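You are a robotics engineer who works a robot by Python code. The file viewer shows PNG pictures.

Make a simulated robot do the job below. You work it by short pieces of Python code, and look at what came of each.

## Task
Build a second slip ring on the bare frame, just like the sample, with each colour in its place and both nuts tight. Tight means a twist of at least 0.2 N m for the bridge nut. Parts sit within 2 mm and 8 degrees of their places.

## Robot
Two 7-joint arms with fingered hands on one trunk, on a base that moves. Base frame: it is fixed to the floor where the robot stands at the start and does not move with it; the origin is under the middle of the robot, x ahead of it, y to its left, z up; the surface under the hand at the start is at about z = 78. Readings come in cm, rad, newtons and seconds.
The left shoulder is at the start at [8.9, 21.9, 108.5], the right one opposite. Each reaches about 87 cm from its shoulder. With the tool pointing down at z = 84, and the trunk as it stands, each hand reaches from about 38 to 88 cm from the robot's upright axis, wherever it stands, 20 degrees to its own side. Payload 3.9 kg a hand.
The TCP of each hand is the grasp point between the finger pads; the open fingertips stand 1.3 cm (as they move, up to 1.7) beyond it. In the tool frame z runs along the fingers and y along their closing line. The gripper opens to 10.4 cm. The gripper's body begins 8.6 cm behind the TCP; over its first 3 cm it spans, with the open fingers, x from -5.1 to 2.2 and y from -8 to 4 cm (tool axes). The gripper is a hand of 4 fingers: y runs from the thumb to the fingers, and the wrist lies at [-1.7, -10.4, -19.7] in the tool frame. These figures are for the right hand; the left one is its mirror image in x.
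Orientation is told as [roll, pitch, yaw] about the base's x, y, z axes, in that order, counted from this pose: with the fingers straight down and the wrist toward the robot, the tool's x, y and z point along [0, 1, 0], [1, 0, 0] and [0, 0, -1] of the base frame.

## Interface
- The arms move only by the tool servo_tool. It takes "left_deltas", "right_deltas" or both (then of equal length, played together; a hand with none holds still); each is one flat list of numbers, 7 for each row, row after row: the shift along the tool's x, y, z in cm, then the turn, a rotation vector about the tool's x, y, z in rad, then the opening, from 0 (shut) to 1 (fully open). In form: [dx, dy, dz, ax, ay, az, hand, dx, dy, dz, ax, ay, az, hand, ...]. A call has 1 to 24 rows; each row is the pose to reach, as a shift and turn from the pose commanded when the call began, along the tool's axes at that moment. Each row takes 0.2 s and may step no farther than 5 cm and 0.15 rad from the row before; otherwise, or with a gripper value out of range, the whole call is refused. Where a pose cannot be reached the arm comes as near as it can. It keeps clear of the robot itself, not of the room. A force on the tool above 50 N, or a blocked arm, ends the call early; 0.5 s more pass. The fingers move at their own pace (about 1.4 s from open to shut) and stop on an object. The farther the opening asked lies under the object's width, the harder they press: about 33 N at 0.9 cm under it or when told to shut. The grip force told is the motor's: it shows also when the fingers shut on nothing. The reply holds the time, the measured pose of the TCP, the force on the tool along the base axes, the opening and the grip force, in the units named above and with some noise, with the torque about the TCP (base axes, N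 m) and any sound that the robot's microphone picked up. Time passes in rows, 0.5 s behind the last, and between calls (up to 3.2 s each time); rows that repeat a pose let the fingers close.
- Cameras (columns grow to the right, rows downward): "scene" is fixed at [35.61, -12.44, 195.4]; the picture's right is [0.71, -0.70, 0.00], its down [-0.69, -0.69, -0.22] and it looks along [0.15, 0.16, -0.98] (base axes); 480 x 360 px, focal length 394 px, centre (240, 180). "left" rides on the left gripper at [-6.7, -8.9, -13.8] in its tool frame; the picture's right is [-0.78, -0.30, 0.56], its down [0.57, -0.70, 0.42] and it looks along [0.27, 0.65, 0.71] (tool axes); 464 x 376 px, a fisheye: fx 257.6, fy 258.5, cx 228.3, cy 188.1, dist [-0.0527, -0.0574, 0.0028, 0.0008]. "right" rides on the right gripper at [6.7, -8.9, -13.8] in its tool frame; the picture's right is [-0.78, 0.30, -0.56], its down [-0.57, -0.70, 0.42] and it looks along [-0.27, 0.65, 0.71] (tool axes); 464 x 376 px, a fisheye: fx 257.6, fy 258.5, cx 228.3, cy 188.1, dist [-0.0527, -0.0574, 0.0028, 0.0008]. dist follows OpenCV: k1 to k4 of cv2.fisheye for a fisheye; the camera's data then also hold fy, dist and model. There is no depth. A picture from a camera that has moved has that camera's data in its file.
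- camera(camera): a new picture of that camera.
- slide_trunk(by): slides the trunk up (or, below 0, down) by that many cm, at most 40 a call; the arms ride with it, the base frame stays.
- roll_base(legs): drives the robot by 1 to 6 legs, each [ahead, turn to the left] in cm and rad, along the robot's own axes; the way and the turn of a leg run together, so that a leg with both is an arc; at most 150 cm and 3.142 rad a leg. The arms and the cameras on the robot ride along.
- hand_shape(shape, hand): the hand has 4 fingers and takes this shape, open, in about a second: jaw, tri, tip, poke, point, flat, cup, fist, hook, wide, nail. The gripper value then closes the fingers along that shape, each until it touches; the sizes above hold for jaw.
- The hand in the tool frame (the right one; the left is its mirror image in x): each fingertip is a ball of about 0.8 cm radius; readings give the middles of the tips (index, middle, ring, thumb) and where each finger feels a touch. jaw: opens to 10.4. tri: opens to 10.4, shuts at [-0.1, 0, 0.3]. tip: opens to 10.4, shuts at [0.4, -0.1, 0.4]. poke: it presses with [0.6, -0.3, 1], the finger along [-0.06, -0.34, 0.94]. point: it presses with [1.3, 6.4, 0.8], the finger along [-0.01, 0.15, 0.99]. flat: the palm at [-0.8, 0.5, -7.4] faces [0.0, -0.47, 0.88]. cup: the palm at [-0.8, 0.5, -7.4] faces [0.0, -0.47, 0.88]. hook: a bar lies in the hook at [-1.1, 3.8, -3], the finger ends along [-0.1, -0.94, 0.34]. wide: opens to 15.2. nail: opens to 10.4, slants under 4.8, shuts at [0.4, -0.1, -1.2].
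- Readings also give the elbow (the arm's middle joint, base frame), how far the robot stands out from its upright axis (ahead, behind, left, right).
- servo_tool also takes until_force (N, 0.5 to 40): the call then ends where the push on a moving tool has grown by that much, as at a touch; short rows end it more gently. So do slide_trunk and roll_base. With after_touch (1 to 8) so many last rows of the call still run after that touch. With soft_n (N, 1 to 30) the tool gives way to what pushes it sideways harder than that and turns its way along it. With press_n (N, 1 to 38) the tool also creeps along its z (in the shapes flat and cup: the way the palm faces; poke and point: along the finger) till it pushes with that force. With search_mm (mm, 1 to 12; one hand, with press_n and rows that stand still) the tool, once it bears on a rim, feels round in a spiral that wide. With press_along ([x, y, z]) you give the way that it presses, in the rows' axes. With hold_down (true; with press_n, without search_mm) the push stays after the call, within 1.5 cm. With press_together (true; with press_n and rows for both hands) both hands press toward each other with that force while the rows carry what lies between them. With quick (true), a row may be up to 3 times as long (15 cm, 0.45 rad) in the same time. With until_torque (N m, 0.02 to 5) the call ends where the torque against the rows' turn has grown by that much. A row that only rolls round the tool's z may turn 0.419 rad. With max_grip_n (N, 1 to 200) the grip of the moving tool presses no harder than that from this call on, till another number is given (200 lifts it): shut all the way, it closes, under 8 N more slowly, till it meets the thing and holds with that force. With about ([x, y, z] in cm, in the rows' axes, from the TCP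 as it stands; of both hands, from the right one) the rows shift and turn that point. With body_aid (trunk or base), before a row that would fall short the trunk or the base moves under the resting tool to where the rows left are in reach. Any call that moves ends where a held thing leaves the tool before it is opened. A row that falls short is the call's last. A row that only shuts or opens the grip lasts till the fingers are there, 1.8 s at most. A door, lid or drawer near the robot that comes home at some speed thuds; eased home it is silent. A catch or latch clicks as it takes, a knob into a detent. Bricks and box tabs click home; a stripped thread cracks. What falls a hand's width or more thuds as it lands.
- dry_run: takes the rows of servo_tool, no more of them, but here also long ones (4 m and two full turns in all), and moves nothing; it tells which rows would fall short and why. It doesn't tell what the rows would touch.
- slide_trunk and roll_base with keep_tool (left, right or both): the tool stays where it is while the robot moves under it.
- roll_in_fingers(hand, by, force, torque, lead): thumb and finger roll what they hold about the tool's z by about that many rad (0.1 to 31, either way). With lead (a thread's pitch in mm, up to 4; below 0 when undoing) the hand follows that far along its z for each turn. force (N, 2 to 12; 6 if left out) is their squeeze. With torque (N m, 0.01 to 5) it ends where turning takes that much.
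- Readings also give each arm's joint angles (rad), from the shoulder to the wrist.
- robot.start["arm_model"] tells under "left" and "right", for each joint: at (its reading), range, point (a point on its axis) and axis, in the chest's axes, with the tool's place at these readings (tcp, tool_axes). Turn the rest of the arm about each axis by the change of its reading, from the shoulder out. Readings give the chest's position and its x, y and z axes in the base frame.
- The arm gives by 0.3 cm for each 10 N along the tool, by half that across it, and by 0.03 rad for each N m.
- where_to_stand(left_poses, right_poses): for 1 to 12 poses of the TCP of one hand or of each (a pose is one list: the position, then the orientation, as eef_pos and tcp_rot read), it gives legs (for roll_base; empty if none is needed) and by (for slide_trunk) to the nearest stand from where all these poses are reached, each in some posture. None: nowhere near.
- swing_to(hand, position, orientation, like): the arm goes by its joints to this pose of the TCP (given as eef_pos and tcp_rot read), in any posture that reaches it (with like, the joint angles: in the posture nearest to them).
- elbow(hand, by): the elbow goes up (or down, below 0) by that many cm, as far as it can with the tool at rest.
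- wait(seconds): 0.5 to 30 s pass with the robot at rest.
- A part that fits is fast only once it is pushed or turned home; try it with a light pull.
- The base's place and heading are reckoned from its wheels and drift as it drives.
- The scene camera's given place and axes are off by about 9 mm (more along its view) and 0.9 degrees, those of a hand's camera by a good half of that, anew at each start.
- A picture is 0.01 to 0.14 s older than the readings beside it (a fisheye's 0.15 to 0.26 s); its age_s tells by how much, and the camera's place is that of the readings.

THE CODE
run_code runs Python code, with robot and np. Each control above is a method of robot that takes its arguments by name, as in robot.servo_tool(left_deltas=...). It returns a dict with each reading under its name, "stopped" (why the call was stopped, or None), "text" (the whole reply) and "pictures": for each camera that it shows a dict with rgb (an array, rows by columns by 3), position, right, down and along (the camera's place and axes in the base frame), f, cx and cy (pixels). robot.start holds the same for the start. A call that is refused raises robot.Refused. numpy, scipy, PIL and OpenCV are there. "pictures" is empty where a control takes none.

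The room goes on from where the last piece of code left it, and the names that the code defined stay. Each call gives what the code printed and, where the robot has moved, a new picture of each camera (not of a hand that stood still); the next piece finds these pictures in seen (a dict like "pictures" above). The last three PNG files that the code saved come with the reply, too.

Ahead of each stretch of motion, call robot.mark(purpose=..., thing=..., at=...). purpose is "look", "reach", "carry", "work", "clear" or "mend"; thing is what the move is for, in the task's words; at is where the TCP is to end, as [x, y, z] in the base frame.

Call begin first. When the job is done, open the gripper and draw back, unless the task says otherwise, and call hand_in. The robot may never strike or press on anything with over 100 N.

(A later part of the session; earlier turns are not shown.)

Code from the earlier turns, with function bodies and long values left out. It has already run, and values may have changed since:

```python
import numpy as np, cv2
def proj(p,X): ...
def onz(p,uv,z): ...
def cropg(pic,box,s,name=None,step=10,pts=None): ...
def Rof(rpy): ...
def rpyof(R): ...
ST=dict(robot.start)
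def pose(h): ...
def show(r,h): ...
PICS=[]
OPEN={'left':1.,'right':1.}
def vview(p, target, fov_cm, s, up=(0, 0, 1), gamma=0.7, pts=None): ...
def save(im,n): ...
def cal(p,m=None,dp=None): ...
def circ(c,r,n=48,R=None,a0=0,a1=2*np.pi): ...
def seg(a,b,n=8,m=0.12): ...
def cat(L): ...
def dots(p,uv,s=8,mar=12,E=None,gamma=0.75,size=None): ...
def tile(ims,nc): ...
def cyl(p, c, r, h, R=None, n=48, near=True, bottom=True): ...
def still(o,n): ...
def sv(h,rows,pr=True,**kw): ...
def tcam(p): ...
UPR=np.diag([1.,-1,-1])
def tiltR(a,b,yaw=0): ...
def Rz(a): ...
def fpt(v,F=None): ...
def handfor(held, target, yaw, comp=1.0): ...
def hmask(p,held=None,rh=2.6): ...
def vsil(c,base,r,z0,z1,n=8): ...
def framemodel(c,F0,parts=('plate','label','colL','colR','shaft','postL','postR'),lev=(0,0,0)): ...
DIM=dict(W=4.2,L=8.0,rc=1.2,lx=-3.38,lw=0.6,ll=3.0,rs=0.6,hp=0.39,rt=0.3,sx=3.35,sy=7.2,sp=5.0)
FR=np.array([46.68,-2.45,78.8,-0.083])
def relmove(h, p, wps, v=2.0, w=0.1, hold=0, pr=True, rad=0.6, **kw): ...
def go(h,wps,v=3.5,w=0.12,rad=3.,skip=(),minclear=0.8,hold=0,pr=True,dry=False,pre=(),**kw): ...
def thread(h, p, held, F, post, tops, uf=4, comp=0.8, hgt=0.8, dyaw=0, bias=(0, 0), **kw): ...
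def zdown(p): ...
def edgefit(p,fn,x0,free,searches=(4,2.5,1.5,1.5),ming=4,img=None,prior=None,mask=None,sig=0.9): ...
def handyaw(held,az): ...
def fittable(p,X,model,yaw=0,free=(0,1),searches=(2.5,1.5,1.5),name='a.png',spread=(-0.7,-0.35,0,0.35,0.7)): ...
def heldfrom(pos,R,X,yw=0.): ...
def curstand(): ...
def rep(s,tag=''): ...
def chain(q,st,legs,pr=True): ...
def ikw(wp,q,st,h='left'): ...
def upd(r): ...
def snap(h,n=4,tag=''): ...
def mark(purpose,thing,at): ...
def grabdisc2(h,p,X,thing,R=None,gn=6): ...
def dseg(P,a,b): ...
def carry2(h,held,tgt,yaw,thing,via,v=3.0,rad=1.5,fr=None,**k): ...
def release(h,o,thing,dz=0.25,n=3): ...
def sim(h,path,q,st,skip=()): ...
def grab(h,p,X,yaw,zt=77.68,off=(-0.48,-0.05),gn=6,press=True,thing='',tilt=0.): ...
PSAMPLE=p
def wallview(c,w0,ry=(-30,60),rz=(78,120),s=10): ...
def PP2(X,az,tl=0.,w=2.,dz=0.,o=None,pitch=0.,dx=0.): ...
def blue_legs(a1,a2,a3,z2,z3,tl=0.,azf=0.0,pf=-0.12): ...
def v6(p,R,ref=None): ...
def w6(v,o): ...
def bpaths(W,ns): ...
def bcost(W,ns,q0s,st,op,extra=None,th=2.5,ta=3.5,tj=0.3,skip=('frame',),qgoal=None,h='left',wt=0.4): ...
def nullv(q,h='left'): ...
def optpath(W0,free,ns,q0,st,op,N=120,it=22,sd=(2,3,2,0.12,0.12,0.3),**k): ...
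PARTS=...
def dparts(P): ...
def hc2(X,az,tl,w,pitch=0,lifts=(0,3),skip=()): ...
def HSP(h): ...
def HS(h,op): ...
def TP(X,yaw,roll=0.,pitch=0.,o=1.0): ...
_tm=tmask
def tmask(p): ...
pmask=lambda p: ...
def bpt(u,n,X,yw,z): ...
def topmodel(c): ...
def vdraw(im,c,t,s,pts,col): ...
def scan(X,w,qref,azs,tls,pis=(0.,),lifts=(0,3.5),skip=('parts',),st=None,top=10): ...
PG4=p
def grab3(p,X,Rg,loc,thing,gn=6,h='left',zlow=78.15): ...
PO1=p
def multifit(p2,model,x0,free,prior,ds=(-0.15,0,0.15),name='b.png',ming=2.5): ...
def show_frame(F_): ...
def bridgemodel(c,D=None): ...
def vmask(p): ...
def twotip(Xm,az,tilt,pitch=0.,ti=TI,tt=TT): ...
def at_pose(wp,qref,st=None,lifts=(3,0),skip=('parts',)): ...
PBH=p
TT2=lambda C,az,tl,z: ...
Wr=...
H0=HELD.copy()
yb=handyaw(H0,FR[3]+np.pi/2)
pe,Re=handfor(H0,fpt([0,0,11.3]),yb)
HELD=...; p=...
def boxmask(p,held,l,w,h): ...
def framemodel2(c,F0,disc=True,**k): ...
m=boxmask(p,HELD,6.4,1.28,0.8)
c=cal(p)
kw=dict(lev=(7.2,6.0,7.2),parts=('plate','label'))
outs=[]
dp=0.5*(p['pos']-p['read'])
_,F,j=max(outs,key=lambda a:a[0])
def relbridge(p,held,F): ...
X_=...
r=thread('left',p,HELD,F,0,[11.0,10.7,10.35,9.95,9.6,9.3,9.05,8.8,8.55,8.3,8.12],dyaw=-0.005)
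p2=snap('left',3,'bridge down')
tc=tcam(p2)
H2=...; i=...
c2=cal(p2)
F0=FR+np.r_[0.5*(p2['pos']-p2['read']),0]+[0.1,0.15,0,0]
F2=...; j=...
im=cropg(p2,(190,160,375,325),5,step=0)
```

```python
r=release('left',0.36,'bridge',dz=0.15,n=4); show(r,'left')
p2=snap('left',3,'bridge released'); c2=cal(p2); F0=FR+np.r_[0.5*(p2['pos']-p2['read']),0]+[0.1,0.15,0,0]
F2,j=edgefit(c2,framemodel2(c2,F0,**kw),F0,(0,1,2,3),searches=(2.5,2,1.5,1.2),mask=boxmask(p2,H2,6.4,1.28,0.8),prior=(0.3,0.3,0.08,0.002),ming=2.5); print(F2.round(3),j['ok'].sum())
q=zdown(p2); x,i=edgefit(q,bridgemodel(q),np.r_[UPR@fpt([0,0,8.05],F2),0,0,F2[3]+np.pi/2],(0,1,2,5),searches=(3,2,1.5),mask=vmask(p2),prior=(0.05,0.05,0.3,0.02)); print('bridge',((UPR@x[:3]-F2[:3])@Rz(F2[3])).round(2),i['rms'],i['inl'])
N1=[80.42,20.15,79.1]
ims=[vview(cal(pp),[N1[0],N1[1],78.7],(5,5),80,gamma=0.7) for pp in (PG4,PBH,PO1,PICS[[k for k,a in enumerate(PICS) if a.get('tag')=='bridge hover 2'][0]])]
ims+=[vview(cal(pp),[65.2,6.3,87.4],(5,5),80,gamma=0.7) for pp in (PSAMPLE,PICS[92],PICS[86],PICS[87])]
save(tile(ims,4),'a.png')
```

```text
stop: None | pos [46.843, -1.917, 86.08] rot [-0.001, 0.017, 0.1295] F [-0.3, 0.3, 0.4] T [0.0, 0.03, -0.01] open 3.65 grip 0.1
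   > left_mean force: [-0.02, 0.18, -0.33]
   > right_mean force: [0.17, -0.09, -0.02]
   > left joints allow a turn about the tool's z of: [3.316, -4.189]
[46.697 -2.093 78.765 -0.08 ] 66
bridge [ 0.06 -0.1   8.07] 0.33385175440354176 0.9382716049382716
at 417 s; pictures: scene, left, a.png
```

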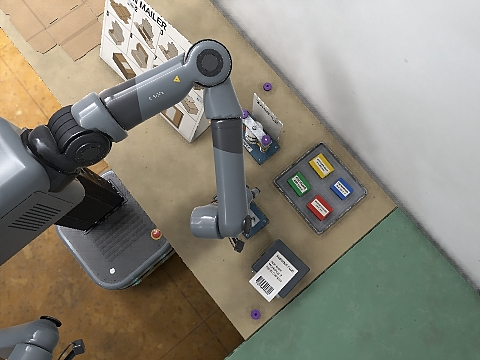

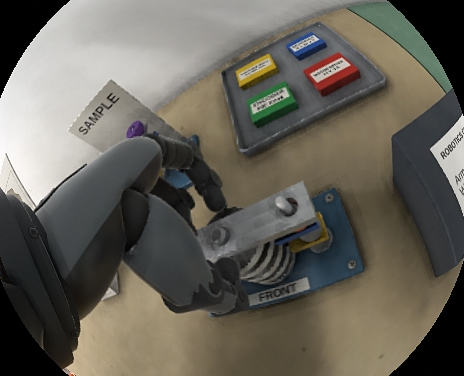

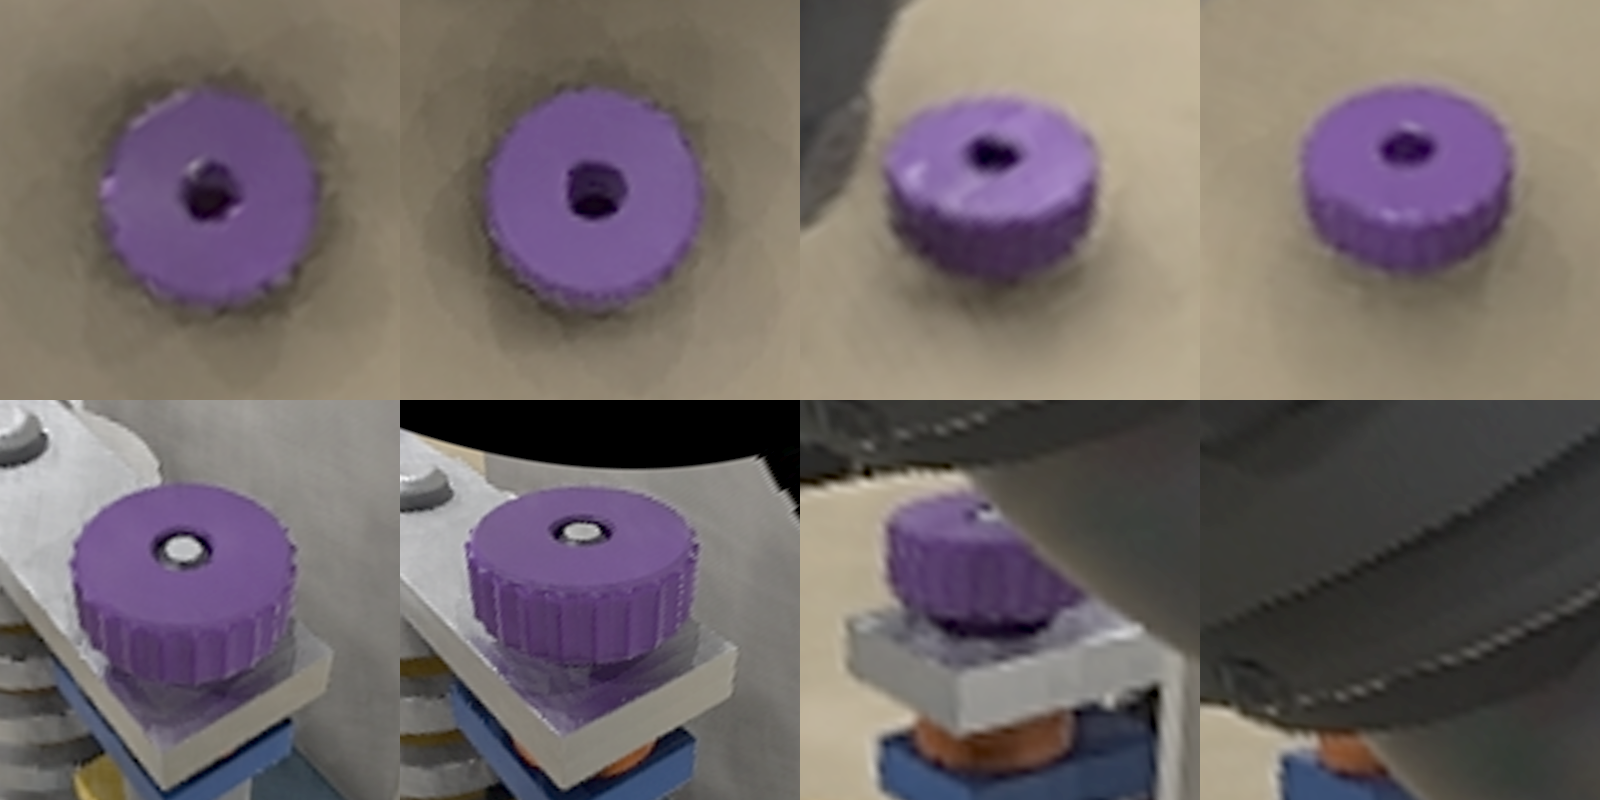

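```python
NUT=dict(r=1.35,h=1.0,rh=0.37)
def nutmodel(c):
    def fn(x):
        d=dict(zip(NUT,x[6:])) if len(x)>6 else NUT; R=tiltR(x[3],x[4]); return cat([cyl(c,x[:3],d['r'],d['h'],R,40),circ(x[:3],d['rh'],14,R)])
    return fn
PH2=PICS[[k for k,a in enumerate(PICS) if a.get('tag')=='bridge hover 2'][0]]
rays=[];ims=[]
for pp,X0 in ((PG4,[80.45,20.1,79.4]),(PBH,[80.35,20.1,79.4]),(PO1,[80.3,20.2,79.4]),(PH2,[80.4,20.1,79.4])):
    q=zdown(pp); x,i=edgefit(q,nutmodel(q),np.r_[UPR@X0,0,0,0],(0,1),searches=(5,3,2,1.5),mask=vmask(pp))
    x,i=edgefit(q,nutmodel(q),np.r_[x,list(NUT.values())],(0,1,6,7,8),searches=(2,1.5,1.5),mask=vmask(pp),prior=[1,1,0.2,0.15,0.1]); Xn=UPR@x[:3]
    print(Xn.round(2),x[6:].round(3),round(i['rms'],2),round(i['inl'],2)); ims.append(dots(q,i['uv'],size=380,mar=8,E=i['E']))
    o_=cal(pp)['position']; rays.append((o_,(Xn-o_)/np.linalg.norm(Xn-o_)))
A_=sum(np.eye(3)-np.outer(d,d) for o_,d in rays); print('triangulated top',np.linalg.solve(A_,sum((np.eye(3)-np.outer(d,d))@o_ for o_,d in rays)).round(2))
for pp in (PSAMPLE,PICS[92]):
    q=zdown(pp); x,i=edgefit(q,nutmodel(q),np.r_[UPR@[65.15,6.3,88.3],0,0,0],(0,1,2),searches=(12,8,4,2,1.5),mask=vmask(pp))
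    x,i=edgefit(q,nutmodel(q),np.r_[x,list(NUT.values())],(0,1,2,7,8),searches=(3,2,1.5),mask=vmask(pp),prior=[1,1,1,0.15,0.1]); print('sample',(UPR@x[:3]).round(2),x[6:].round(3),round(i['rms'],2),round(i['inl'],2)); ims.append(dots(q,i['uv'],size=380,mar=8,E=i['E']))
save(tile(ims,3),'a.png')
qh=np.array([0.15,1.9,-1.4,1.3,-1.3,0.9,-0.9])
S=scan([80.4,20.15,78.95],3.8,qh,np.arange(0.2,1.35,0.15),(-0.2,-0.1,0,0.1,0.2),(0.,0.08),top=12,lifts=(0,3.5,7))
```

```text
[80.51 20.09 79.4 ] [1.244 0.976 0.367] 0.36 0.85
[80.46 20.06 79.4 ] [1.226 1.071 0.38 ] 0.29 0.97
[80.32 20.17 79.4 ] [1.234 1.016 0.377] 0.26 0.96
[80.44 19.97 79.4 ] [1.281 0.885 0.349] 0.29 0.96
triangulated top [80.43 20.05 79.48]
sample [65.24  6.68 87.95] [1.35  0.926 0.378] 0.35 0.92
sample [65.07  6.35 88.37] [1.35  1.088 0.28 ] 0.43 0.87
1.9 az 0.80 tl 0.20 pi 0.08 hand wall 1.7 arm wall 1.9 jm 0.58 [ 0.15  1.78 -1.41  1.11 -1.21  1.01 -1.25]
1.5 az 0.95 tl 0.10 pi 0.08 hand wall 1.0 arm sign 2.1 jm 0.56 [ 0.13  1.8  -1.42  1.14 -1.15  0.97 -1.1 ]
1.2 az 1.10 tl 0.00 pi 0.08 hand wall 0.7 arm sign 1.7 jm 0.55 [ 0.13  1.82 -1.43  1.17 -1.13  0.93 -0.92]
1.1 az 0.95 tl 0.20 pi 0.00 hand wall 0.6 arm wall 1.4 jm 0.64 [ 0.17  1.72 -1.39  1.04 -1.25  1.14 -1.12]
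1.1 az 1.25 tl -0.10 pi 0.08 hand wall 0.7 arm sign 1.1 jm 0.54 [ 0.13  1.82 -1.43  1.2  -1.13  0.92 -0.73]
1.0 az 0.80 tl 0.10 pi 0.08 hand sign 2.3 arm sign 1.0 jm 0.53 [ 0.13  1.83 -1.42  1.21 -1.23  0.88 -1.15]
0.9 az 0.65 tl 0.20 pi 0.08 hand wall 1.9 arm sign 0.9 jm 0.55 [ 0.14  1.81 -1.41  1.18 -1.29  0.92 -1.29]
0.9 az 0.95 tl 0.10 pi 0.00 hand wall 1.6 arm sign 0.9 jm 0.58 [ 0.16  1.78 -1.4   1.14 -1.29  1.03 -1.  ]
0.8 az 0.80 tl 0.20 pi 0.00 hand wall 2.5 arm sign 0.8 jm 0.60 [ 0.17  1.77 -1.39  1.13 -1.34  1.06 -1.15]
0.7 az 1.10 tl 0.00 pi 0.00 hand wall 1.1 arm sign 0.7 jm 0.58 [ 0.15  1.79 -1.4   1.16 -1.25  1.02 -0.83]
0.7 az 0.35 tl -0.20 pi 0.08 hand sign 1.2 arm card 0.7 jm 0.39 [ 0.03  1.96 -1.45  1.49 -1.83  0.3  -0.74]
0.7 az 0.95 tl 0.00 pi 0.08 hand sign 1.8 arm sign 0.7 jm 0.52 [ 0.12  1.85 -1.43  1.23 -1.2   0.85 -0.98]
at 417 s; pictures: a.png
```

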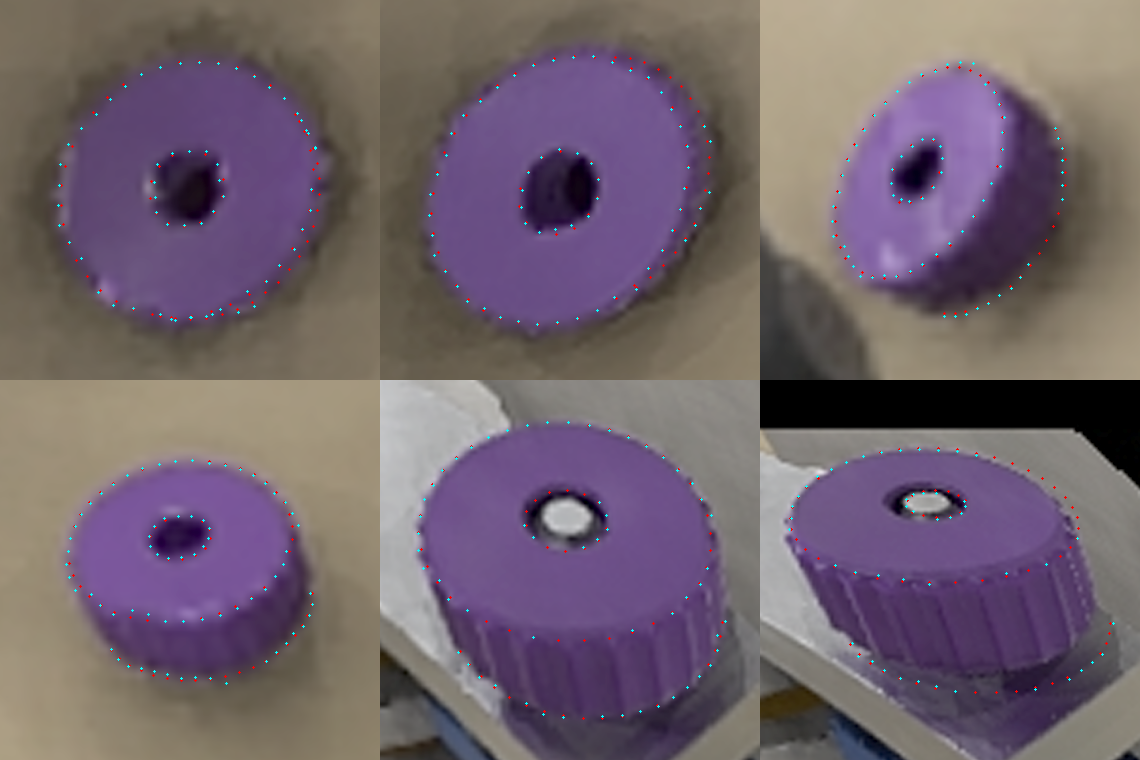

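```python
NUT=dict(r=1.27,h=1.0,rh=0.37); PARTS['N1']=([80.43,20.07],1.3,79.5); PARTS['N2']=([28.9,-26.5],1.3,79.5)
N2=[28.9,-26.5,78.95]; st=curstand(); qn=np.array(ST['left_joint angles'])
c85=cal(PICS[85]); print(onz(c85,np.array([[900,357],[963,488]])/3-0.33,87.4).round(1))
for az in (0.0,0.25,0.5,0.75,1.0):
    ed=PP2(N2,az,0,2.55,0,0.35); eh=PP2(N2,az,0,2.55,2.6,0.35,0,-1.0)
    o=chain(qn,st,[('go',[(pose('left')[0]+[0,0,5],pose('left')[1],0.35),PP2([30,-14,93],az,0,2.55),PP2(N2,az,0,2.55,7,0.35,0,-3.5),eh],('frame',)),('down',[ed],('parts',))],pr=False); rep(o[0],'%.2f'%az); rep(o[1],'')
```

```text
[[ 33.9 -24.1  87.4]
 [ 33.7 -17.2  87.4]]
0.00         n15 err 0.00 jm 0.02(j6) step 0.23 hand {'printer': 1.0, 'parts': 1.2} arm {} self 18 [ 1.15  0.59 -1.31  0.88 -2.16  1.72 -0.77] [ 37.  -1. 113.]
             n 2 err 0.00 jm 0.32(j6) step 0.04 hand {'printer': 1.3} arm {} self 17 [ 1.12  0.56 -1.32  0.81 -2.18  1.67 -0.79] [ 36.  -1. 112.]
0.25         n15 err 0.00 jm 0.02(j6) step 0.25 hand {'printer': 1.1, 'parts': 1.3} arm {} self 17 [ 1.2   0.5  -1.37  0.66 -2.    1.75 -0.65] [ 34.  -2. 114.]
             n 2 err 0.00 jm 0.29(j6) step 0.05 hand {'printer': 1.5} arm {} self 17 [ 1.17  0.46 -1.38  0.57 -2.02  1.69 -0.68] [ 33.  -2. 112.]
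0.50         n15 err 0.00 jm 0.02(j6) step 0.27 hand {'printer': 1.5, 'parts': 1.3} arm {} self 16 [ 1.23  0.38 -1.41  0.39 -1.87  1.77 -0.57] [ 30.  -2. 113.]
             n 2 err 0.00 jm 0.17(j4) step 0.10 hand {'printer': 1.8} arm {} self 15 [ 1.21  0.29 -1.41  0.21 -1.89  1.71 -0.65] [ 28.  -1. 112.]
0.75         n16 err 0.70 jm 0.02(j4) step 0.62 hand {'printer': 2.2, 'parts': 1.4} arm {} self 15 [ 1.23  0.22 -0.36  0.07 -2.84  1.82 -0.54] [ 27.  -2. 114.]
             n 2 err 1.64 jm 0.02(j5) step 0.03 hand {'printer': 2.2} arm {} self 15 [ 1.19  0.22 -0.37  0.07 -2.84  1.78 -0.54] [ 27.  -2. 113.]
1.00         n18 err 2.17 jm 0.02(j5) step 1.22 hand {'parts': 1.5} arm {} self 16 [ 1.2   0.25 -0.23  0.08 -2.84  1.87 -0.34] [ 28.  -2. 114.]
             n 2 err 3.01 jm 0.02(j5) step 0.03 hand {'printer': 2.7} arm {} self 16 [ 1.16  0.25 -0.24  0.08 -2.84  1.83 -0.34] [ 29.  -2. 113.]
at 417 s; pictures: none, as the robot has not moved
```

```python
AZ=0.3; pos,R=pose('left'); s1=(np.r_[pos[:2],90.5],R); qs,_,_=ikw(s1,qn,st)
ed=PP2(N2,AZ,0,2.55,0,0.35); eh=PP2(N2,AZ,0,2.55,2.7,0.35,0,-0.6)
W0=[v6(*s1),[37,-5,90,0,0,0.2],[27.5,-16,84,0,0,0.4],v6(eh[0],eh[1])]
Wb=optpath(W0,[1,2],[3,5,4],qs,st,3.65,th=2.0,ta=3,tj=0.2,sd=(1.5,2,1.5,0.06,0.06,0.15),it=20,skip=(),wt=2.0)
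wps=[w6(Wb[0],0.36)]+[w6(v,0.35) for v in Wb[1:]]
o=chain(qn,st,[('go',wps,('frame',)),('down',[ed],('parts',))])
if min(o[0]['hand'].values())>1.0 and o[0]['err']<0.05:
    mark('reach','nut',ed[0])
    r=go('left',wps,v=3.3,w=0.125,rad=1.5,skip=('frame',),hold=2)
    p=snap('left',4,'N2 hover')
    X,_=fittable(p,[28.9,-26.5,79.47],nutmodel)
    print(p['tips'],p['pos'].round(2),p['read'],ST['left_joint angles'])
```

```text
cost 9.7
[[ 46.84  -1.92  90.5   -0.     0.02   0.13]
 [ 39.7   -5.64  90.57  -0.     0.27   0.29]
 [ 24.13 -18.08  80.4   -0.05   0.33   0.33]
 [ 28.24 -26.03  80.39   0.     0.     0.49]]
go           n16 err 0.00 jm 0.13(j6) step 0.22 hand {'printer': 1.0, 'posts': 2.9, 'parts': 1.5} arm {} self 16 [ 1.07  0.46 -0.97  0.67 -2.38  1.87 -0.69] [ 34.  -1. 111.]
down         n 2 err 0.00 jm 0.18(j6) step 0.06 hand {'printer': 1.4} arm {} self 16 [ 1.06  0.41 -0.97  0.56 -2.41  1.8  -0.71] [ 33.  -1. 110.]
plan         n18 err 0.00 jm 0.13(j6) step 0.22 hand {'printer': 1.0, 'posts': 2.9, 'parts': 1.5} arm {} self 16 [ 1.07  0.46 -0.97  0.67 -2.38  1.87 -0.69] [ 34.  -1. 111.]
stop: None | pos [28.101, -25.929, 80.42] rot [0.007, 0.011, 0.4915] F [0.1, -0.3, -0.2] T [0.01, 0.0, -0.02] open 3.69 grip 0.1
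   > left_mean force: [0.28, 0.16, 0.09]
   > right_mean force: [0.09, 0.25, -0.11]
   > left joints allow a turn about the tool's z of: [2.269, -0.349]
part [ 28.79 -26.47  79.47] yaw 0.000 rms 0.34 inl 0.85 tool [-0.74  0.38  0.98]
[[-0.99  2.54 -1.23]
 [ 1.1  -0.3  -4.6 ]
 [ 3.02 -0.72 -5.37]
 [-0.05 -2.66 -1.27]] [ 28.11 -26.    80.45] [ 28.101 -25.929  80.42 ] [1.084, 0.485, -1.035, 0.691, -2.3, 1.852, -0.672]
at 421 s; pictures: scene, left, a.png
```

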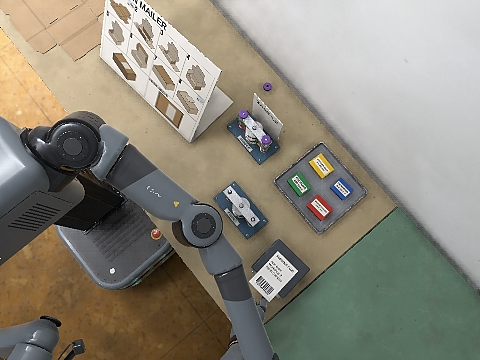

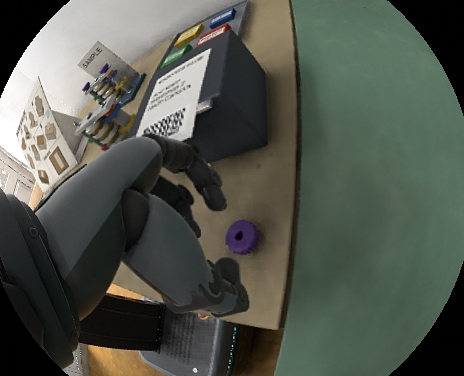

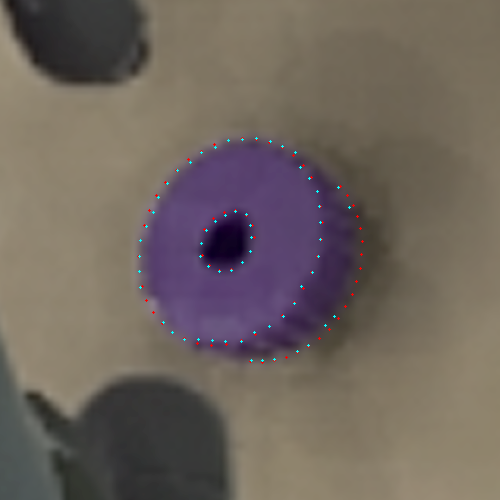

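```python
Rg=Rof([0,0,rpyof(p['R'])[2]]); c_=np.array([-0.43,-0.08,-1.27]); pg=np.array([X[0],X[1],79.07])-Rg@c_; o=OPEN['left']
mark('reach','nut',pg)
r=relmove('left',p,[(pg+[0,0,1.7],Rg,o),(pg,Rg,o)],v=1.0,rad=0.3)
if not r.get('left_touch'):
    r=sv('left',still(0,6),max_grip_n=6)
    if r['left_gripper_force']>3:
        x0=heldfrom(pg,Rg,X); print(x0.round(2)); p2=snap('left',3,'held')
        HELD=multifit(p2,nutmodel,x0,(0,1,2,3,4),(0.3,0.3,0.1,0.05,0.05))
```

```text
stop: None | pos [28.651, -25.959, 77.69] rot [-0.001, -0.001, 0.4985] F [0.1, -0.8, 0.1] T [0.02, 0.0, 0.0] open 3.69 grip 0.0
   > left joints allow a turn about the tool's z of: [2.269, -0.175]
   tips [[-0.99, 2.54, -1.23], [1.1, -0.3, -4.6], [3.02, -0.72, -5.37], [-0.05, -2.66, -1.27]]
stop: None | pos [28.671, -25.949, 77.69] rot [-0.001, -0.001, 0.4985] F [0.6, 0.2, -0.2] T [0.04, 0.02, -0.04] open 1.98 grip 5.8
   > left_mean force: [0.01, -0.23, 0.14]
   > left_touch: [[-0.8, 0.98, -1.13], -, -, [-0.13, -1.32, -1.29]]
   > right_mean force: [-0.06, 0.19, -0.1]
   > left joints allow a turn about the tool's z of: [2.269, -0.175]
   tips [[-0.94, 1.45, -1.19], [1.16, -0.33, -5.46], [3.01, -0.61, -6.36], [0.07, -2.02, -1.35]]
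[-0.43 -0.08 -1.67  0.    0.   -2.06]
held [-0.397 -0.066 -1.625  0.033 -0.001 -2.06 ] rms 0.40 inl 0.86
at 424 s; pictures: scene, left, b.png
```

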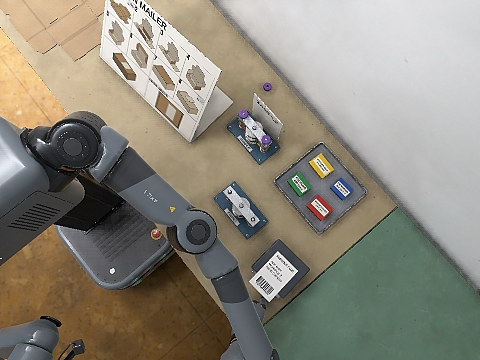

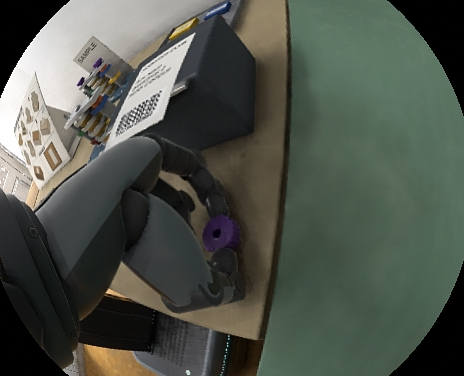

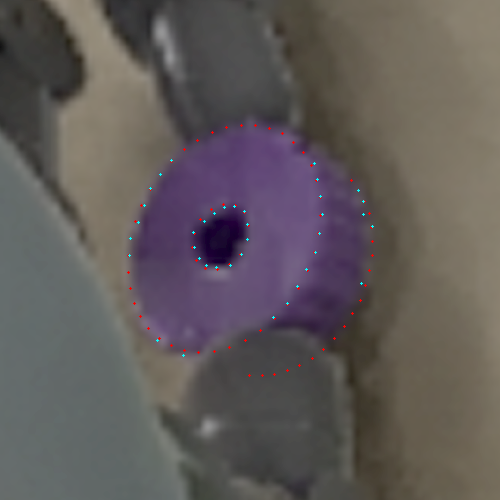

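```python
PARTS.pop('N2'); H0=HELD.copy(); H0[3:5]=0; pe,Re=handfor(H0,fpt([0,-5,11.85]),0.2)
pos,R=pose('left'); qn=np.array(ST['left_joint angles']); st=curstand(); s1=(pos+[-0.4,0,1.5],R); qs,_,_=ikw(s1,qn,st)
EXN=(np.array([[-0.4,-0.1,-0.9]]),np.array([1.35]))
W0=[v6(*s1),[26.8,-21,80.2,0,0.12,0.5],[27.5,-13,82.5,0,0.15,0.4],[40,-6.5,90,0,0.1,0.25],v6(pe+[0,0,1.0],Re)]
Wr=optpath(W0,[1,2,3],[2,3,5,3],qs,st,2.4,th=1.8,ta=3,tj=0.15,extra=EXN,sd=(0.3,2,1.2,0.05,0.06,0.15),it=18,skip=(),wt=4)
wps=[w6(v,0) for v in Wr]+[(pe,Re,0)]
mark('carry','nut',pe-[0,0,1.0])
r=go('left',wps,v=3.0,w=0.12,rad=1.2,pre=(0.5,),skip=('frame',),hold=2)
def measure_nut(H0,tag):
    p=snap('left',4,tag); HELD=multifit(p,nutmodel,H0,(0,1,2,3,4),(0.2,0.2,0.1,0.06,0.06),ds=(-0.08,0.08)); c=cal(p)
    m=hmask(p,np.r_[HELD[:5],0,1.5],1.4); kw=dict(lev=(7.2,6.0,7.2),parts=('plate','label')); outs=[]
    def fm(F0):
        f1=framemodel2(c,F0,**kw); f2=bridgemodel(c)
        def fn(F):
            X2,T2=bridgemodel(zq)(np.r_[UPR@fpt([0,0,8.03],F),0,0,F[3]+np.pi/2]); return cat([f1(F),(X2@UPR,T2@UPR)])
        return fn
    zq=zdown(p)
    for dy in (-0.15,0,0.15):
        F0=FR+np.r_[0.5*(p['pos']-p['read']),0]+[0.08,0.1+dy,0,0]; Fx,j=edgefit(c,fm(F0),F0,(0,1,2,3),searches=(2.5,2,1.5,1.2),mask=m,prior=(0.3,0.3,0.08,0.002),ming=2.5); print(Fx.round(3),round(j['rms'],2),j['ok'].sum(),j['sd'].round(3)); outs.append((j['ok'].sum(),Fx,j))
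    _,F,j=max(outs,key=lambda a:a[0]); Rw=p['R']@tiltR(HELD[3],HELD[4]); top=p['pos']+p['R']@HELD[:3]
    print('nut top',((top-F[:3])@Rz(F[3])).round(2),'bottom',((top-1.5*Rw[:,2]-F[:3])@Rz(F[3])).round(2),'axis',(Rw[:,2]@Rz(F[3])).round(3))
    save(dots(c,j['uv'],size=800,mar=8,E=j['E']),'a.png'); return p,HELD,F
if not r['stopped']: p,HELD,F=measure_nut(H0,'N2 over post')
```

```text
cost 5.9
[[ 28.27 -25.95  79.19  -0.    -0.     0.5 ]
 [ 26.51 -23.51  80.92  -0.04   0.07   0.36]
 [ 27.46 -14.69  80.54  -0.04   0.1    0.12]
 [ 40.14  -8.47  89.89  -0.02   0.07   0.13]
 [ 46.28  -6.88  90.09   0.     0.     0.2 ]]
plan         n18 err 0.00 jm 0.16(j6) step 0.30 hand {'printer': 1.7, 'posts': 1.9} arm {} self 16 [ 0.69  1.56 -0.98  1.96 -2.06  1.75 -0.69] [ 57.  16. 122.]
stop: None | pos [46.384, -7.116, 89.16] rot [-0.001, -0.003, 0.1945] F [-0.3, -0.5, -0.8] T [0.02, -0.01, 0.0] open 1.98 grip 6.0
   > left_mean force: [0.32, -0.52, 0.05]
   > left_touch: [[-0.84, 1.03, -1.27], -, -, [-0.08, -1.31, -1.38]]
   > right_mean force: [-0.03, 0.17, 0.4]
   > left joints allow a turn about the tool's z of: [1.745, -4.014]
held [-0.339 -0.007 -1.591  0.012 -0.007 -2.06 ] rms 0.32 inl 0.93
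[46.83  -2.174 78.885 -0.08 ] 0.47 57 [0.033 0.038 0.072 0.002]
[46.83  -2.166 78.876 -0.08 ] 0.47 57 [0.033 0.038 0.072 0.002]
[46.827 -2.16  78.868 -0.08 ] 0.47 57 [0.033 0.037 0.071 0.002]
nut top [-0.   -5.22 11.89] bottom [-0.01 -5.23 10.39] axis [0.004 0.007 1.   ]
at 428 s; pictures: scene, left, b.png, a.png
```

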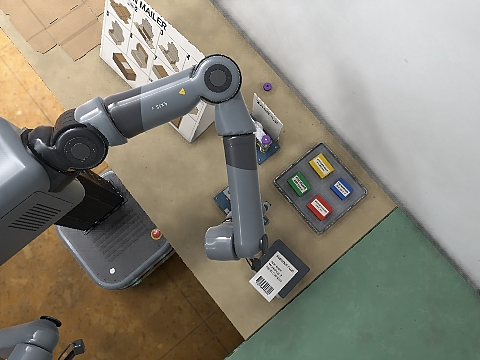

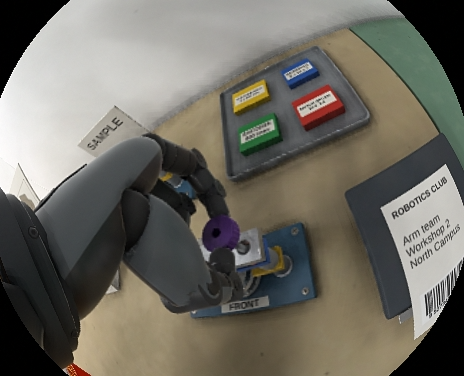

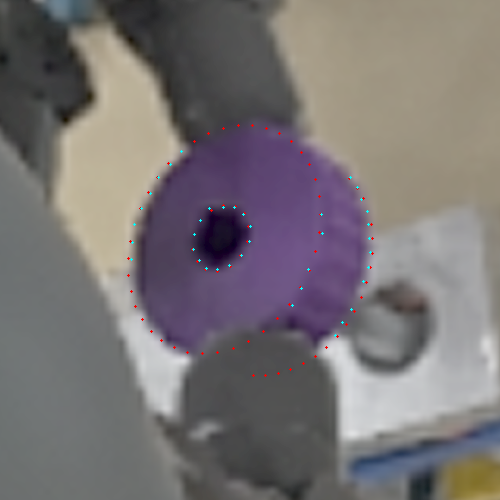

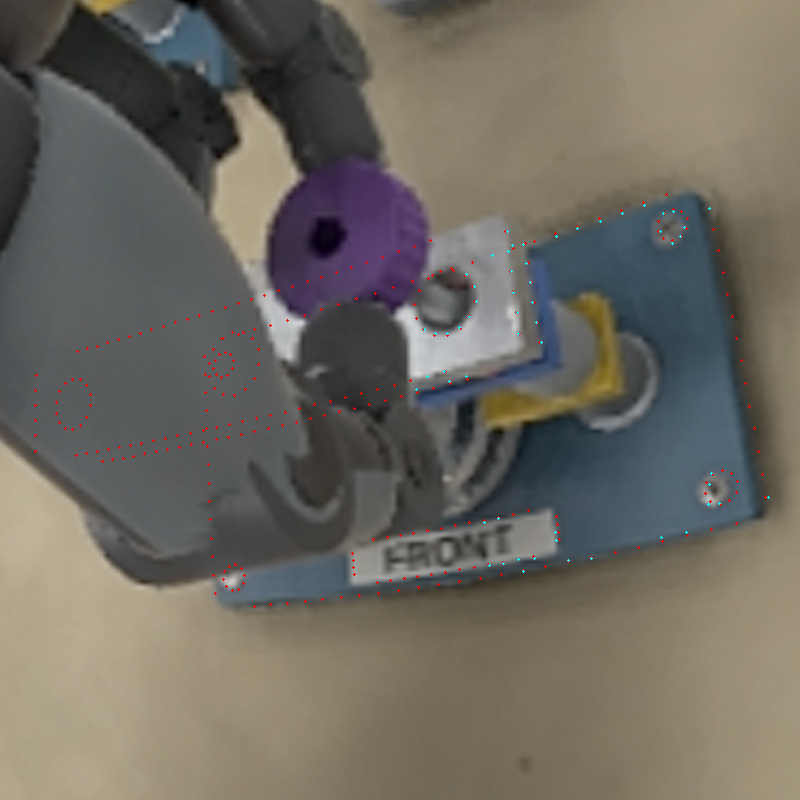

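```python
def nutmask(p,held):
    m=_tm(p).astype(np.uint8); c=tcam(p); R=tiltR(held[3],held[4])
    uv_=proj(c,np.r_[circ(held[:3],1.4,32,R)[0],circ(held[:3]-R[:,2]*1.05,1.4,32,R)[0]]); cv2.fillConvexPoly(m,cv2.convexHull(uv_.round().astype(np.int32)),1)
    cv2.fillPoly(m,[np.array([(205,250),(236,248),(238,268),(247,278),(247,298),(215,308),(170,312)],np.int32)],1); return m>0
def nearmodel(c,post):
    def fn(x):
        F=x[:4]; f=lambda a:fpt(a,F); sg=np.sign(post); b=x[4:6]; L=[]
        L+=[circ(f([sx*DIM['sx'],sy*DIM['sy'],0.05]),0.42,12) for sx in(-1,1) for sy in(-1,1)]
        a_,b_,l=DIM['lx']-DIM['lw'],DIM['lx']+DIM['lw'],DIM['ll']
        L+=[seg(f([a_,-l,0.01]),f([a_,l,0.01]),10),seg(f([b_,-l,0.01]),f([b_,l,0.01]),10),seg(f([a_,l,.01]),f([b_,l,.01]),4,.25),seg(f([a_,-l,.01]),f([b_,-l,.01]),4,.25)]
        L+=[seg(f([4.2,-8,0]),f([4.2,8,0]),20),seg(f([-4.2,-8,0]),f([4.2,-8,0]),10)]
        g=lambda a:f(np.array(a,float)+[b[0],b[1],0])
        for y in(-5,5): L.append(circ(g([0,y,8.03]),0.625,16))
        L+=[seg(g([s*1.28,-6.4,8.03]),g([s*1.28,6.4,8.03]),26,0.03) for s in(-1,1)]+[seg(g([-1.28,-6.4,8.03]),g([1.28,-6.4,8.03]),6)]
        return cat(L)
    return fn
c=cal(p); m=nutmask(p,HELD); outs=[]
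for dy in (-0.1,0.05,0.2):
    x0=np.r_[F+[0,dy,0,0],0,0]; xx,j=edgefit(c,nearmodel(c,-5),x0,range(6),searches=(2,1.5,1.2,1.2),mask=m,prior=(0.3,0.3,0.08,0.002,0.04,0.04),ming=2.5); print(xx.round(3),round(j['rms'],2),j['ok'].sum(),j['sd'].round(3)); outs.append((j['ok'].sum(),xx,j))
_,xx,j=max(outs,key=lambda a:a[0]); F=xx[:4]
im=cropg(p,(195,210,325,325),8,step=0); im=(255*(im/255.)**0.8).astype(np.uint8)
for u in np.r_[j['uv'],proj(c,cat(vsil(c,fpt([0,-5,0],F),0.3,7.9,9.4,8))[0])]: cv2.circle(im,(int((u[0]-195)*8),int((u[1]-210)*8)),1,(255,0,0),-1)
save(im,'a.png')
tc=tcam(p)
for r_ in (1.22,1.27):
    x,i=edgefit(tc,nutmodel(tc),np.r_[HELD,r_,1.0,0.37],(0,1,2,3,4),mask=_tm(p),prior=(0.2,0.2,0.06,0.03,0.03),searches=(2,1.5,1.5),ming=2.5); top=p['pos']+p['R']@x[:3]; print(r_,x[:5].round(3),round(i['rms'],2),i['ok'].sum(),((top-F[:3])@Rz(F[3])).round(2))
```

```text
[46.828 -2.08  78.848 -0.08   0.038 -0.056] 0.41 73 [0.03  0.034 0.068 0.002 0.028 0.03 ]
[46.829 -2.078 78.845 -0.08   0.038 -0.056] 0.39 72 [0.03  0.034 0.068 0.002 0.028 0.03 ]
[46.821 -2.051 78.859 -0.08   0.027 -0.014] 0.37 62 [0.03  0.032 0.069 0.002 0.029 0.038]
1.22 [-0.366 -0.014 -1.604 -0.006  0.002] 0.32 41 [ 0.01 -5.34 11.94]
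1.27 [-0.332  0.008 -1.574  0.013 -0.008] 0.31 39 [ 0.02 -5.31 11.91]
at 428 s; pictures: a.png
```

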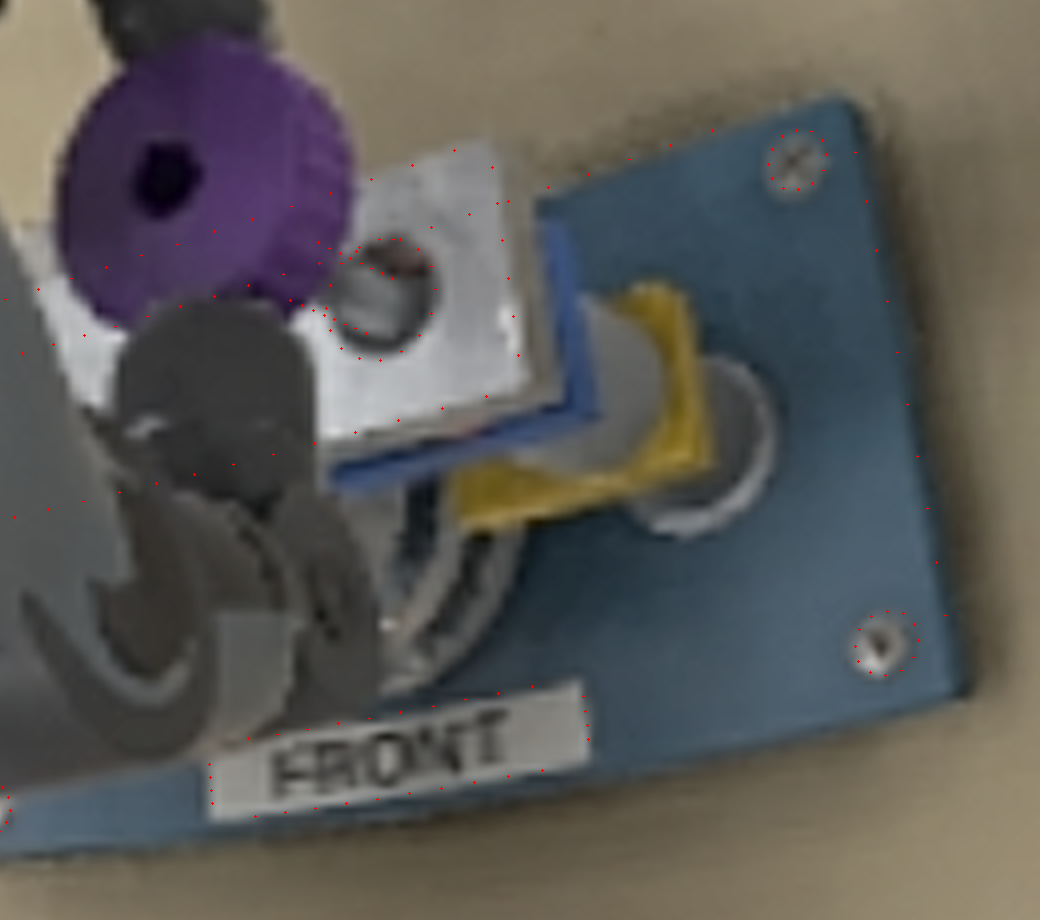

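```python
HELD[:5]=[-0.35,0.0,-1.59,0.0,0.0]
r=thread('left',p,HELD,F,-5,[11.6,11.3,11.1,10.95,10.8,10.6,10.4,10.2,10.0,9.8,9.6],uf=2.5,comp=0,hgt=1.5)
def nutstate(tag,post=-5,H=None):
    p2=snap('left',4,tag); H2=multifit(p2,nutmodel,HELD if H is None else H,(0,1,2,3,4),(0.2,0.2,0.12,0.06,0.06),ds=(-0.08,0.08)); c2=cal(p2); outs=[]
    for dy in (-0.12,0,0.12):
        x0=np.r_[FR+np.r_[0.5*(p2['pos']-p2['read']),0]+[0.1,0.18+dy,0,0],0.03,-0.04]; xx,j=edgefit(c2,nearmodel(c2,post),x0,range(6),searches=(2.5,2,1.5,1.2),mask=nutmask(p2,H2),prior=(0.3,0.3,0.08,0.002,0.03,0.03),ming=2.5); outs.append((j['ok'].sum(),xx,j))
    n,xx,j=max(outs,key=lambda a:a[0]); F2=xx[:4]; Rw=p2['R']@tiltR(H2[3],H2[4]); top=p2['pos']+p2['R']@H2[:3]
    print('frame',xx.round(3),n,'| nut top',((top-F2[:3])@Rz(F2[3])).round(2),'axis',(Rw[:,2]@Rz(F2[3])).round(3))
    im=cropg(p2,(185,195,295,305),7,step=0); save((255*(im/255.)**0.7).astype(np.uint8),'a.png'); return p2,H2,F2
p2,H2,F2=nutstate('N2 on post')
```

```text
stop: stopped in row 11 (left hand): the force on the tool changed by as much as was asked; the commanded pose now lies on the row's line, as far along as the tool got | pos [46.367, -6.707, 87.0] rot [-0.001, -0.005, 0.1945] F [0.1, -1.0, 1.6] T [-0.01, 0.03, -0.01] open 1.98 grip 6.1
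   > left_touch: [[-0.88, 1.01, -1.24], -, -, [-0.22, -1.35, -1.3]]
   > left joints allow a turn about the tool's z of: [1.745, -3.84]
   > stopped in row 11 (left hand): the force on the tool changed by as much as was asked; the commanded pose now lies on the row's line, as far along as the tool got
   tips [[-0.87, 1.67, -1.22], [1.12, -0.19, -5.79], [2.96, -0.41, -6.51], [-0.13, -2.03, -1.25]]
held [-0.356  0.005 -1.56   0.001 -0.014 -2.06 ] rms 0.39 inl 0.90
frame [46.754 -2.071 78.851 -0.08   0.036 -0.055] 56 | nut top [ 0.01 -4.98  9.73] axis [-0.008  0.012  1.   ]
at 431 s; pictures: scene, left, b.png, a.png
```

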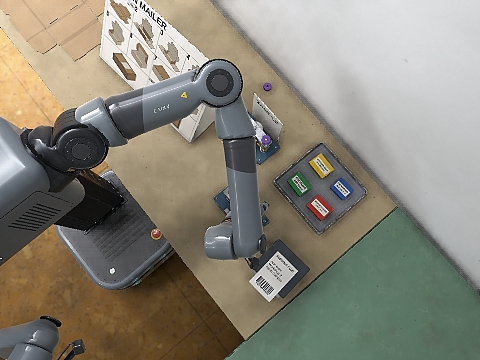

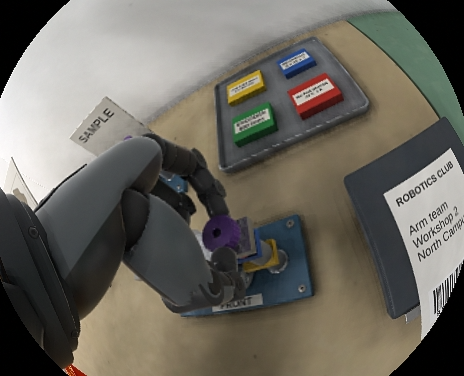

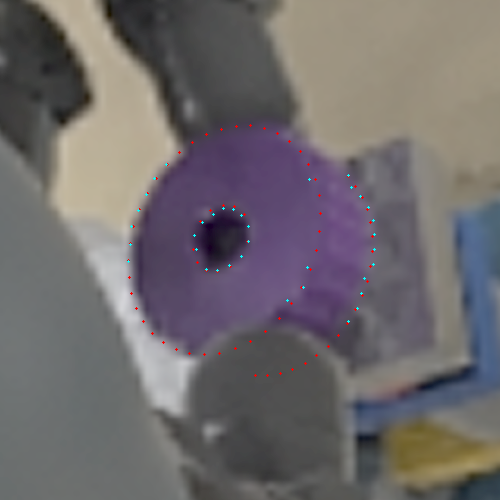

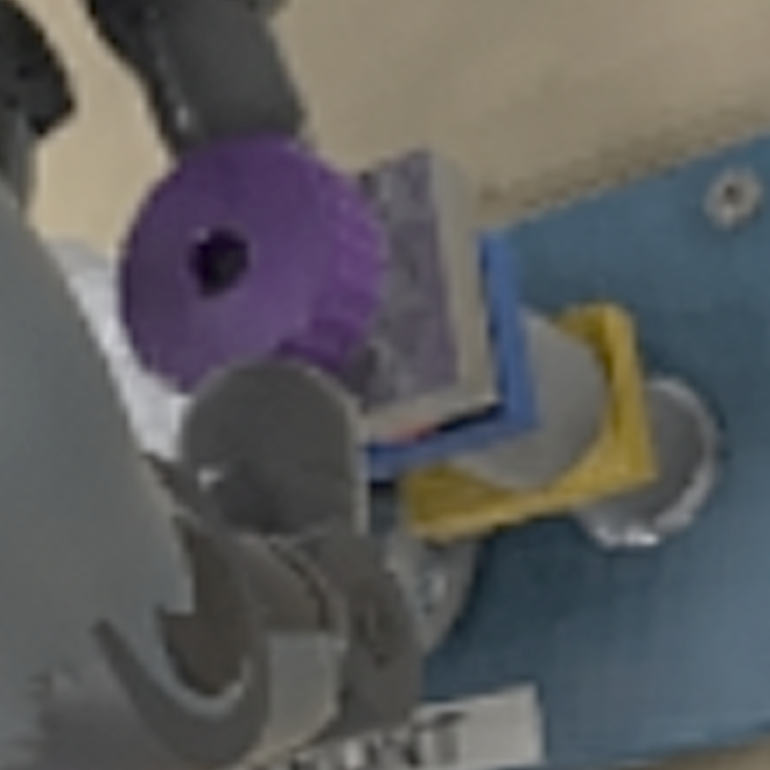

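```python
import inspect
p2,H2,F2=nutstate('nt0',-5)
print(H2)
```

```text
held [-0.366 -0.015 -1.576  0.001  0.    -2.06 ] rms 0.34 inl 0.80
frame [46.753 -2.07  78.851 -0.08   0.036 -0.055] 56 | nut top [-0.01 -4.99  9.75] axis [-0.005 -0.001  1.   ]
[-0.36588204 -0.01530485 -1.57608515  0.00063045  0.00042844 -2.06034367]
at 431 s; pictures: b.png, a.png
```

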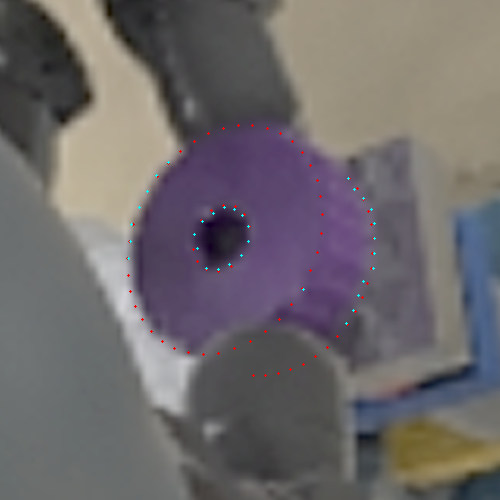

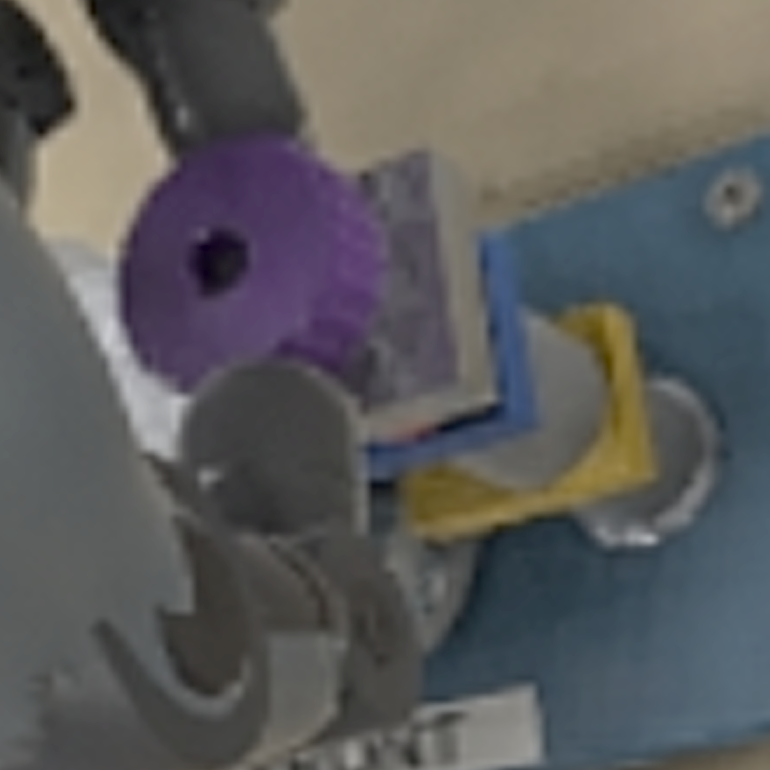

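```python
p,R=pose('left')
mark('work','nut',p-[0,0,0.2])
r=upd(robot.roll_in_fingers(hand='left',by=19,force=6,torque=0.28,lead=1.0))
print(r['text'])
```

```text
time: 491.2
left_eef_pos: [45.58, -9.21, 87.26]
left_tcp_rot: [0.022, -0.009, -1.243]
left_contact_force: [0.4, -1.1, 0.0]
left_mean force: [-0.87, 0.1, -0.73]
left_wrist_torque: [0.0, 0.01, -0.03]
left_opening: 2.96
left_gripper_force: 0.1
left_shape: nail
left_fingertips: [[-0.94, 2.26, -1.28], [1.06, -0.34, -4.67], [2.94, -0.66, -5.38], [-0.04, -2.27, -1.29]]
left_joint angles: [0.445, 1.981, -0.983, 2.218, -2.391, 0.684, -1.648]
left_elbow: [57.24, 21.59, 130.63]
right_eef_pos: [-9.07, -10.34, 97.14]
right_tcp_rot: [-0.002, -0.003, -1.923]
right_contact_force: [0.2, -0.1, -0.1]
right_mean force: [0.1, 0.08, -0.17]
right_wrist_torque: [0.0, 0.0, -0.02]
right_opening: 3.45
right_gripper_force: 0.0
right_shape: nail
right_fingertips: [[0.93, 2.4, -1.16], [-1.15, -0.28, -4.55], [-2.93, -0.74, -5.36], [0.09, -2.59, -1.27]]
right_joint angles: [0.251, 0.466, -0.62, 2.381, -0.024, -1.937, 1.019]
right_elbow: [-26.22, 20.16, 95.75]
trunk travel left (down, up): [-66.1, 27.9]
robot x, y, heading: [8.6, 34.27, -1.644]
stands out: [52.8, 23.5, 56.9, 40.8]
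chest position: [8.36, 34.53, 120.75]
chest axes: [[-0.0769, -0.997, -0.0001], [0.997, -0.0769, -0.0001], [0.0001, -0.0001, 1.0]]
fingers rolled: 17.104
strokes: 6
at 491 s; pictures: scene, left
```

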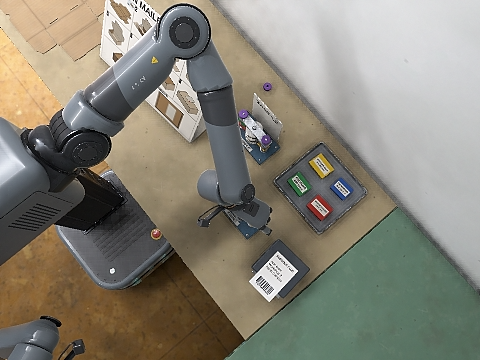

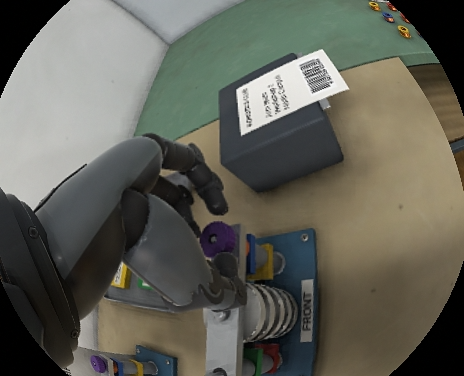

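```python
print(r['stopped'], [k for k in r.keys()])
print(pose('left'), ST['left_tcp_rot'])
OPEN['left']=None
p3=snap('left',4,'nt1')
im=cropg(p3,(170,195,310,335),6,step=0); save((255*(im/255.)**0.7).astype(np.uint8),'a.png')
```

```text
None ['stopped', 'text', 'time', 'left_eef_pos', 'left_tcp_rot', 'left_contact_force', 'left_mean force', 'left_wrist_torque', 'left_opening', 'left_gripper_force', 'left_shape', 'left_fingertips', 'left_joint angles', 'left_elbow', 'right_eef_pos', 'right_tcp_rot', 'right_contact_force', 'right_mean force', 'right_wrist_torque', 'right_opening', 'right_gripper_force', 'right_shape', 'right_fingertips', 'right_joint angles', 'right_elbow', 'trunk travel left (down, up)', 'robot x, y, heading', 'stands out', 'chest position', 'chest axes', 'fingers rolled', 'strokes', 'pictures', '_w']
(array([46.069, -7.372, 87.26 ]), array([[ 0.94068048,  0.33846182,  0.02374529],
       [ 0.33857992, -0.94093709, -0.00102075],
       [ 0.02199733,  0.00899988, -0.99971752]])) [0.022, -0.009, -1.2255]
at 491 s; pictures: a.png
```

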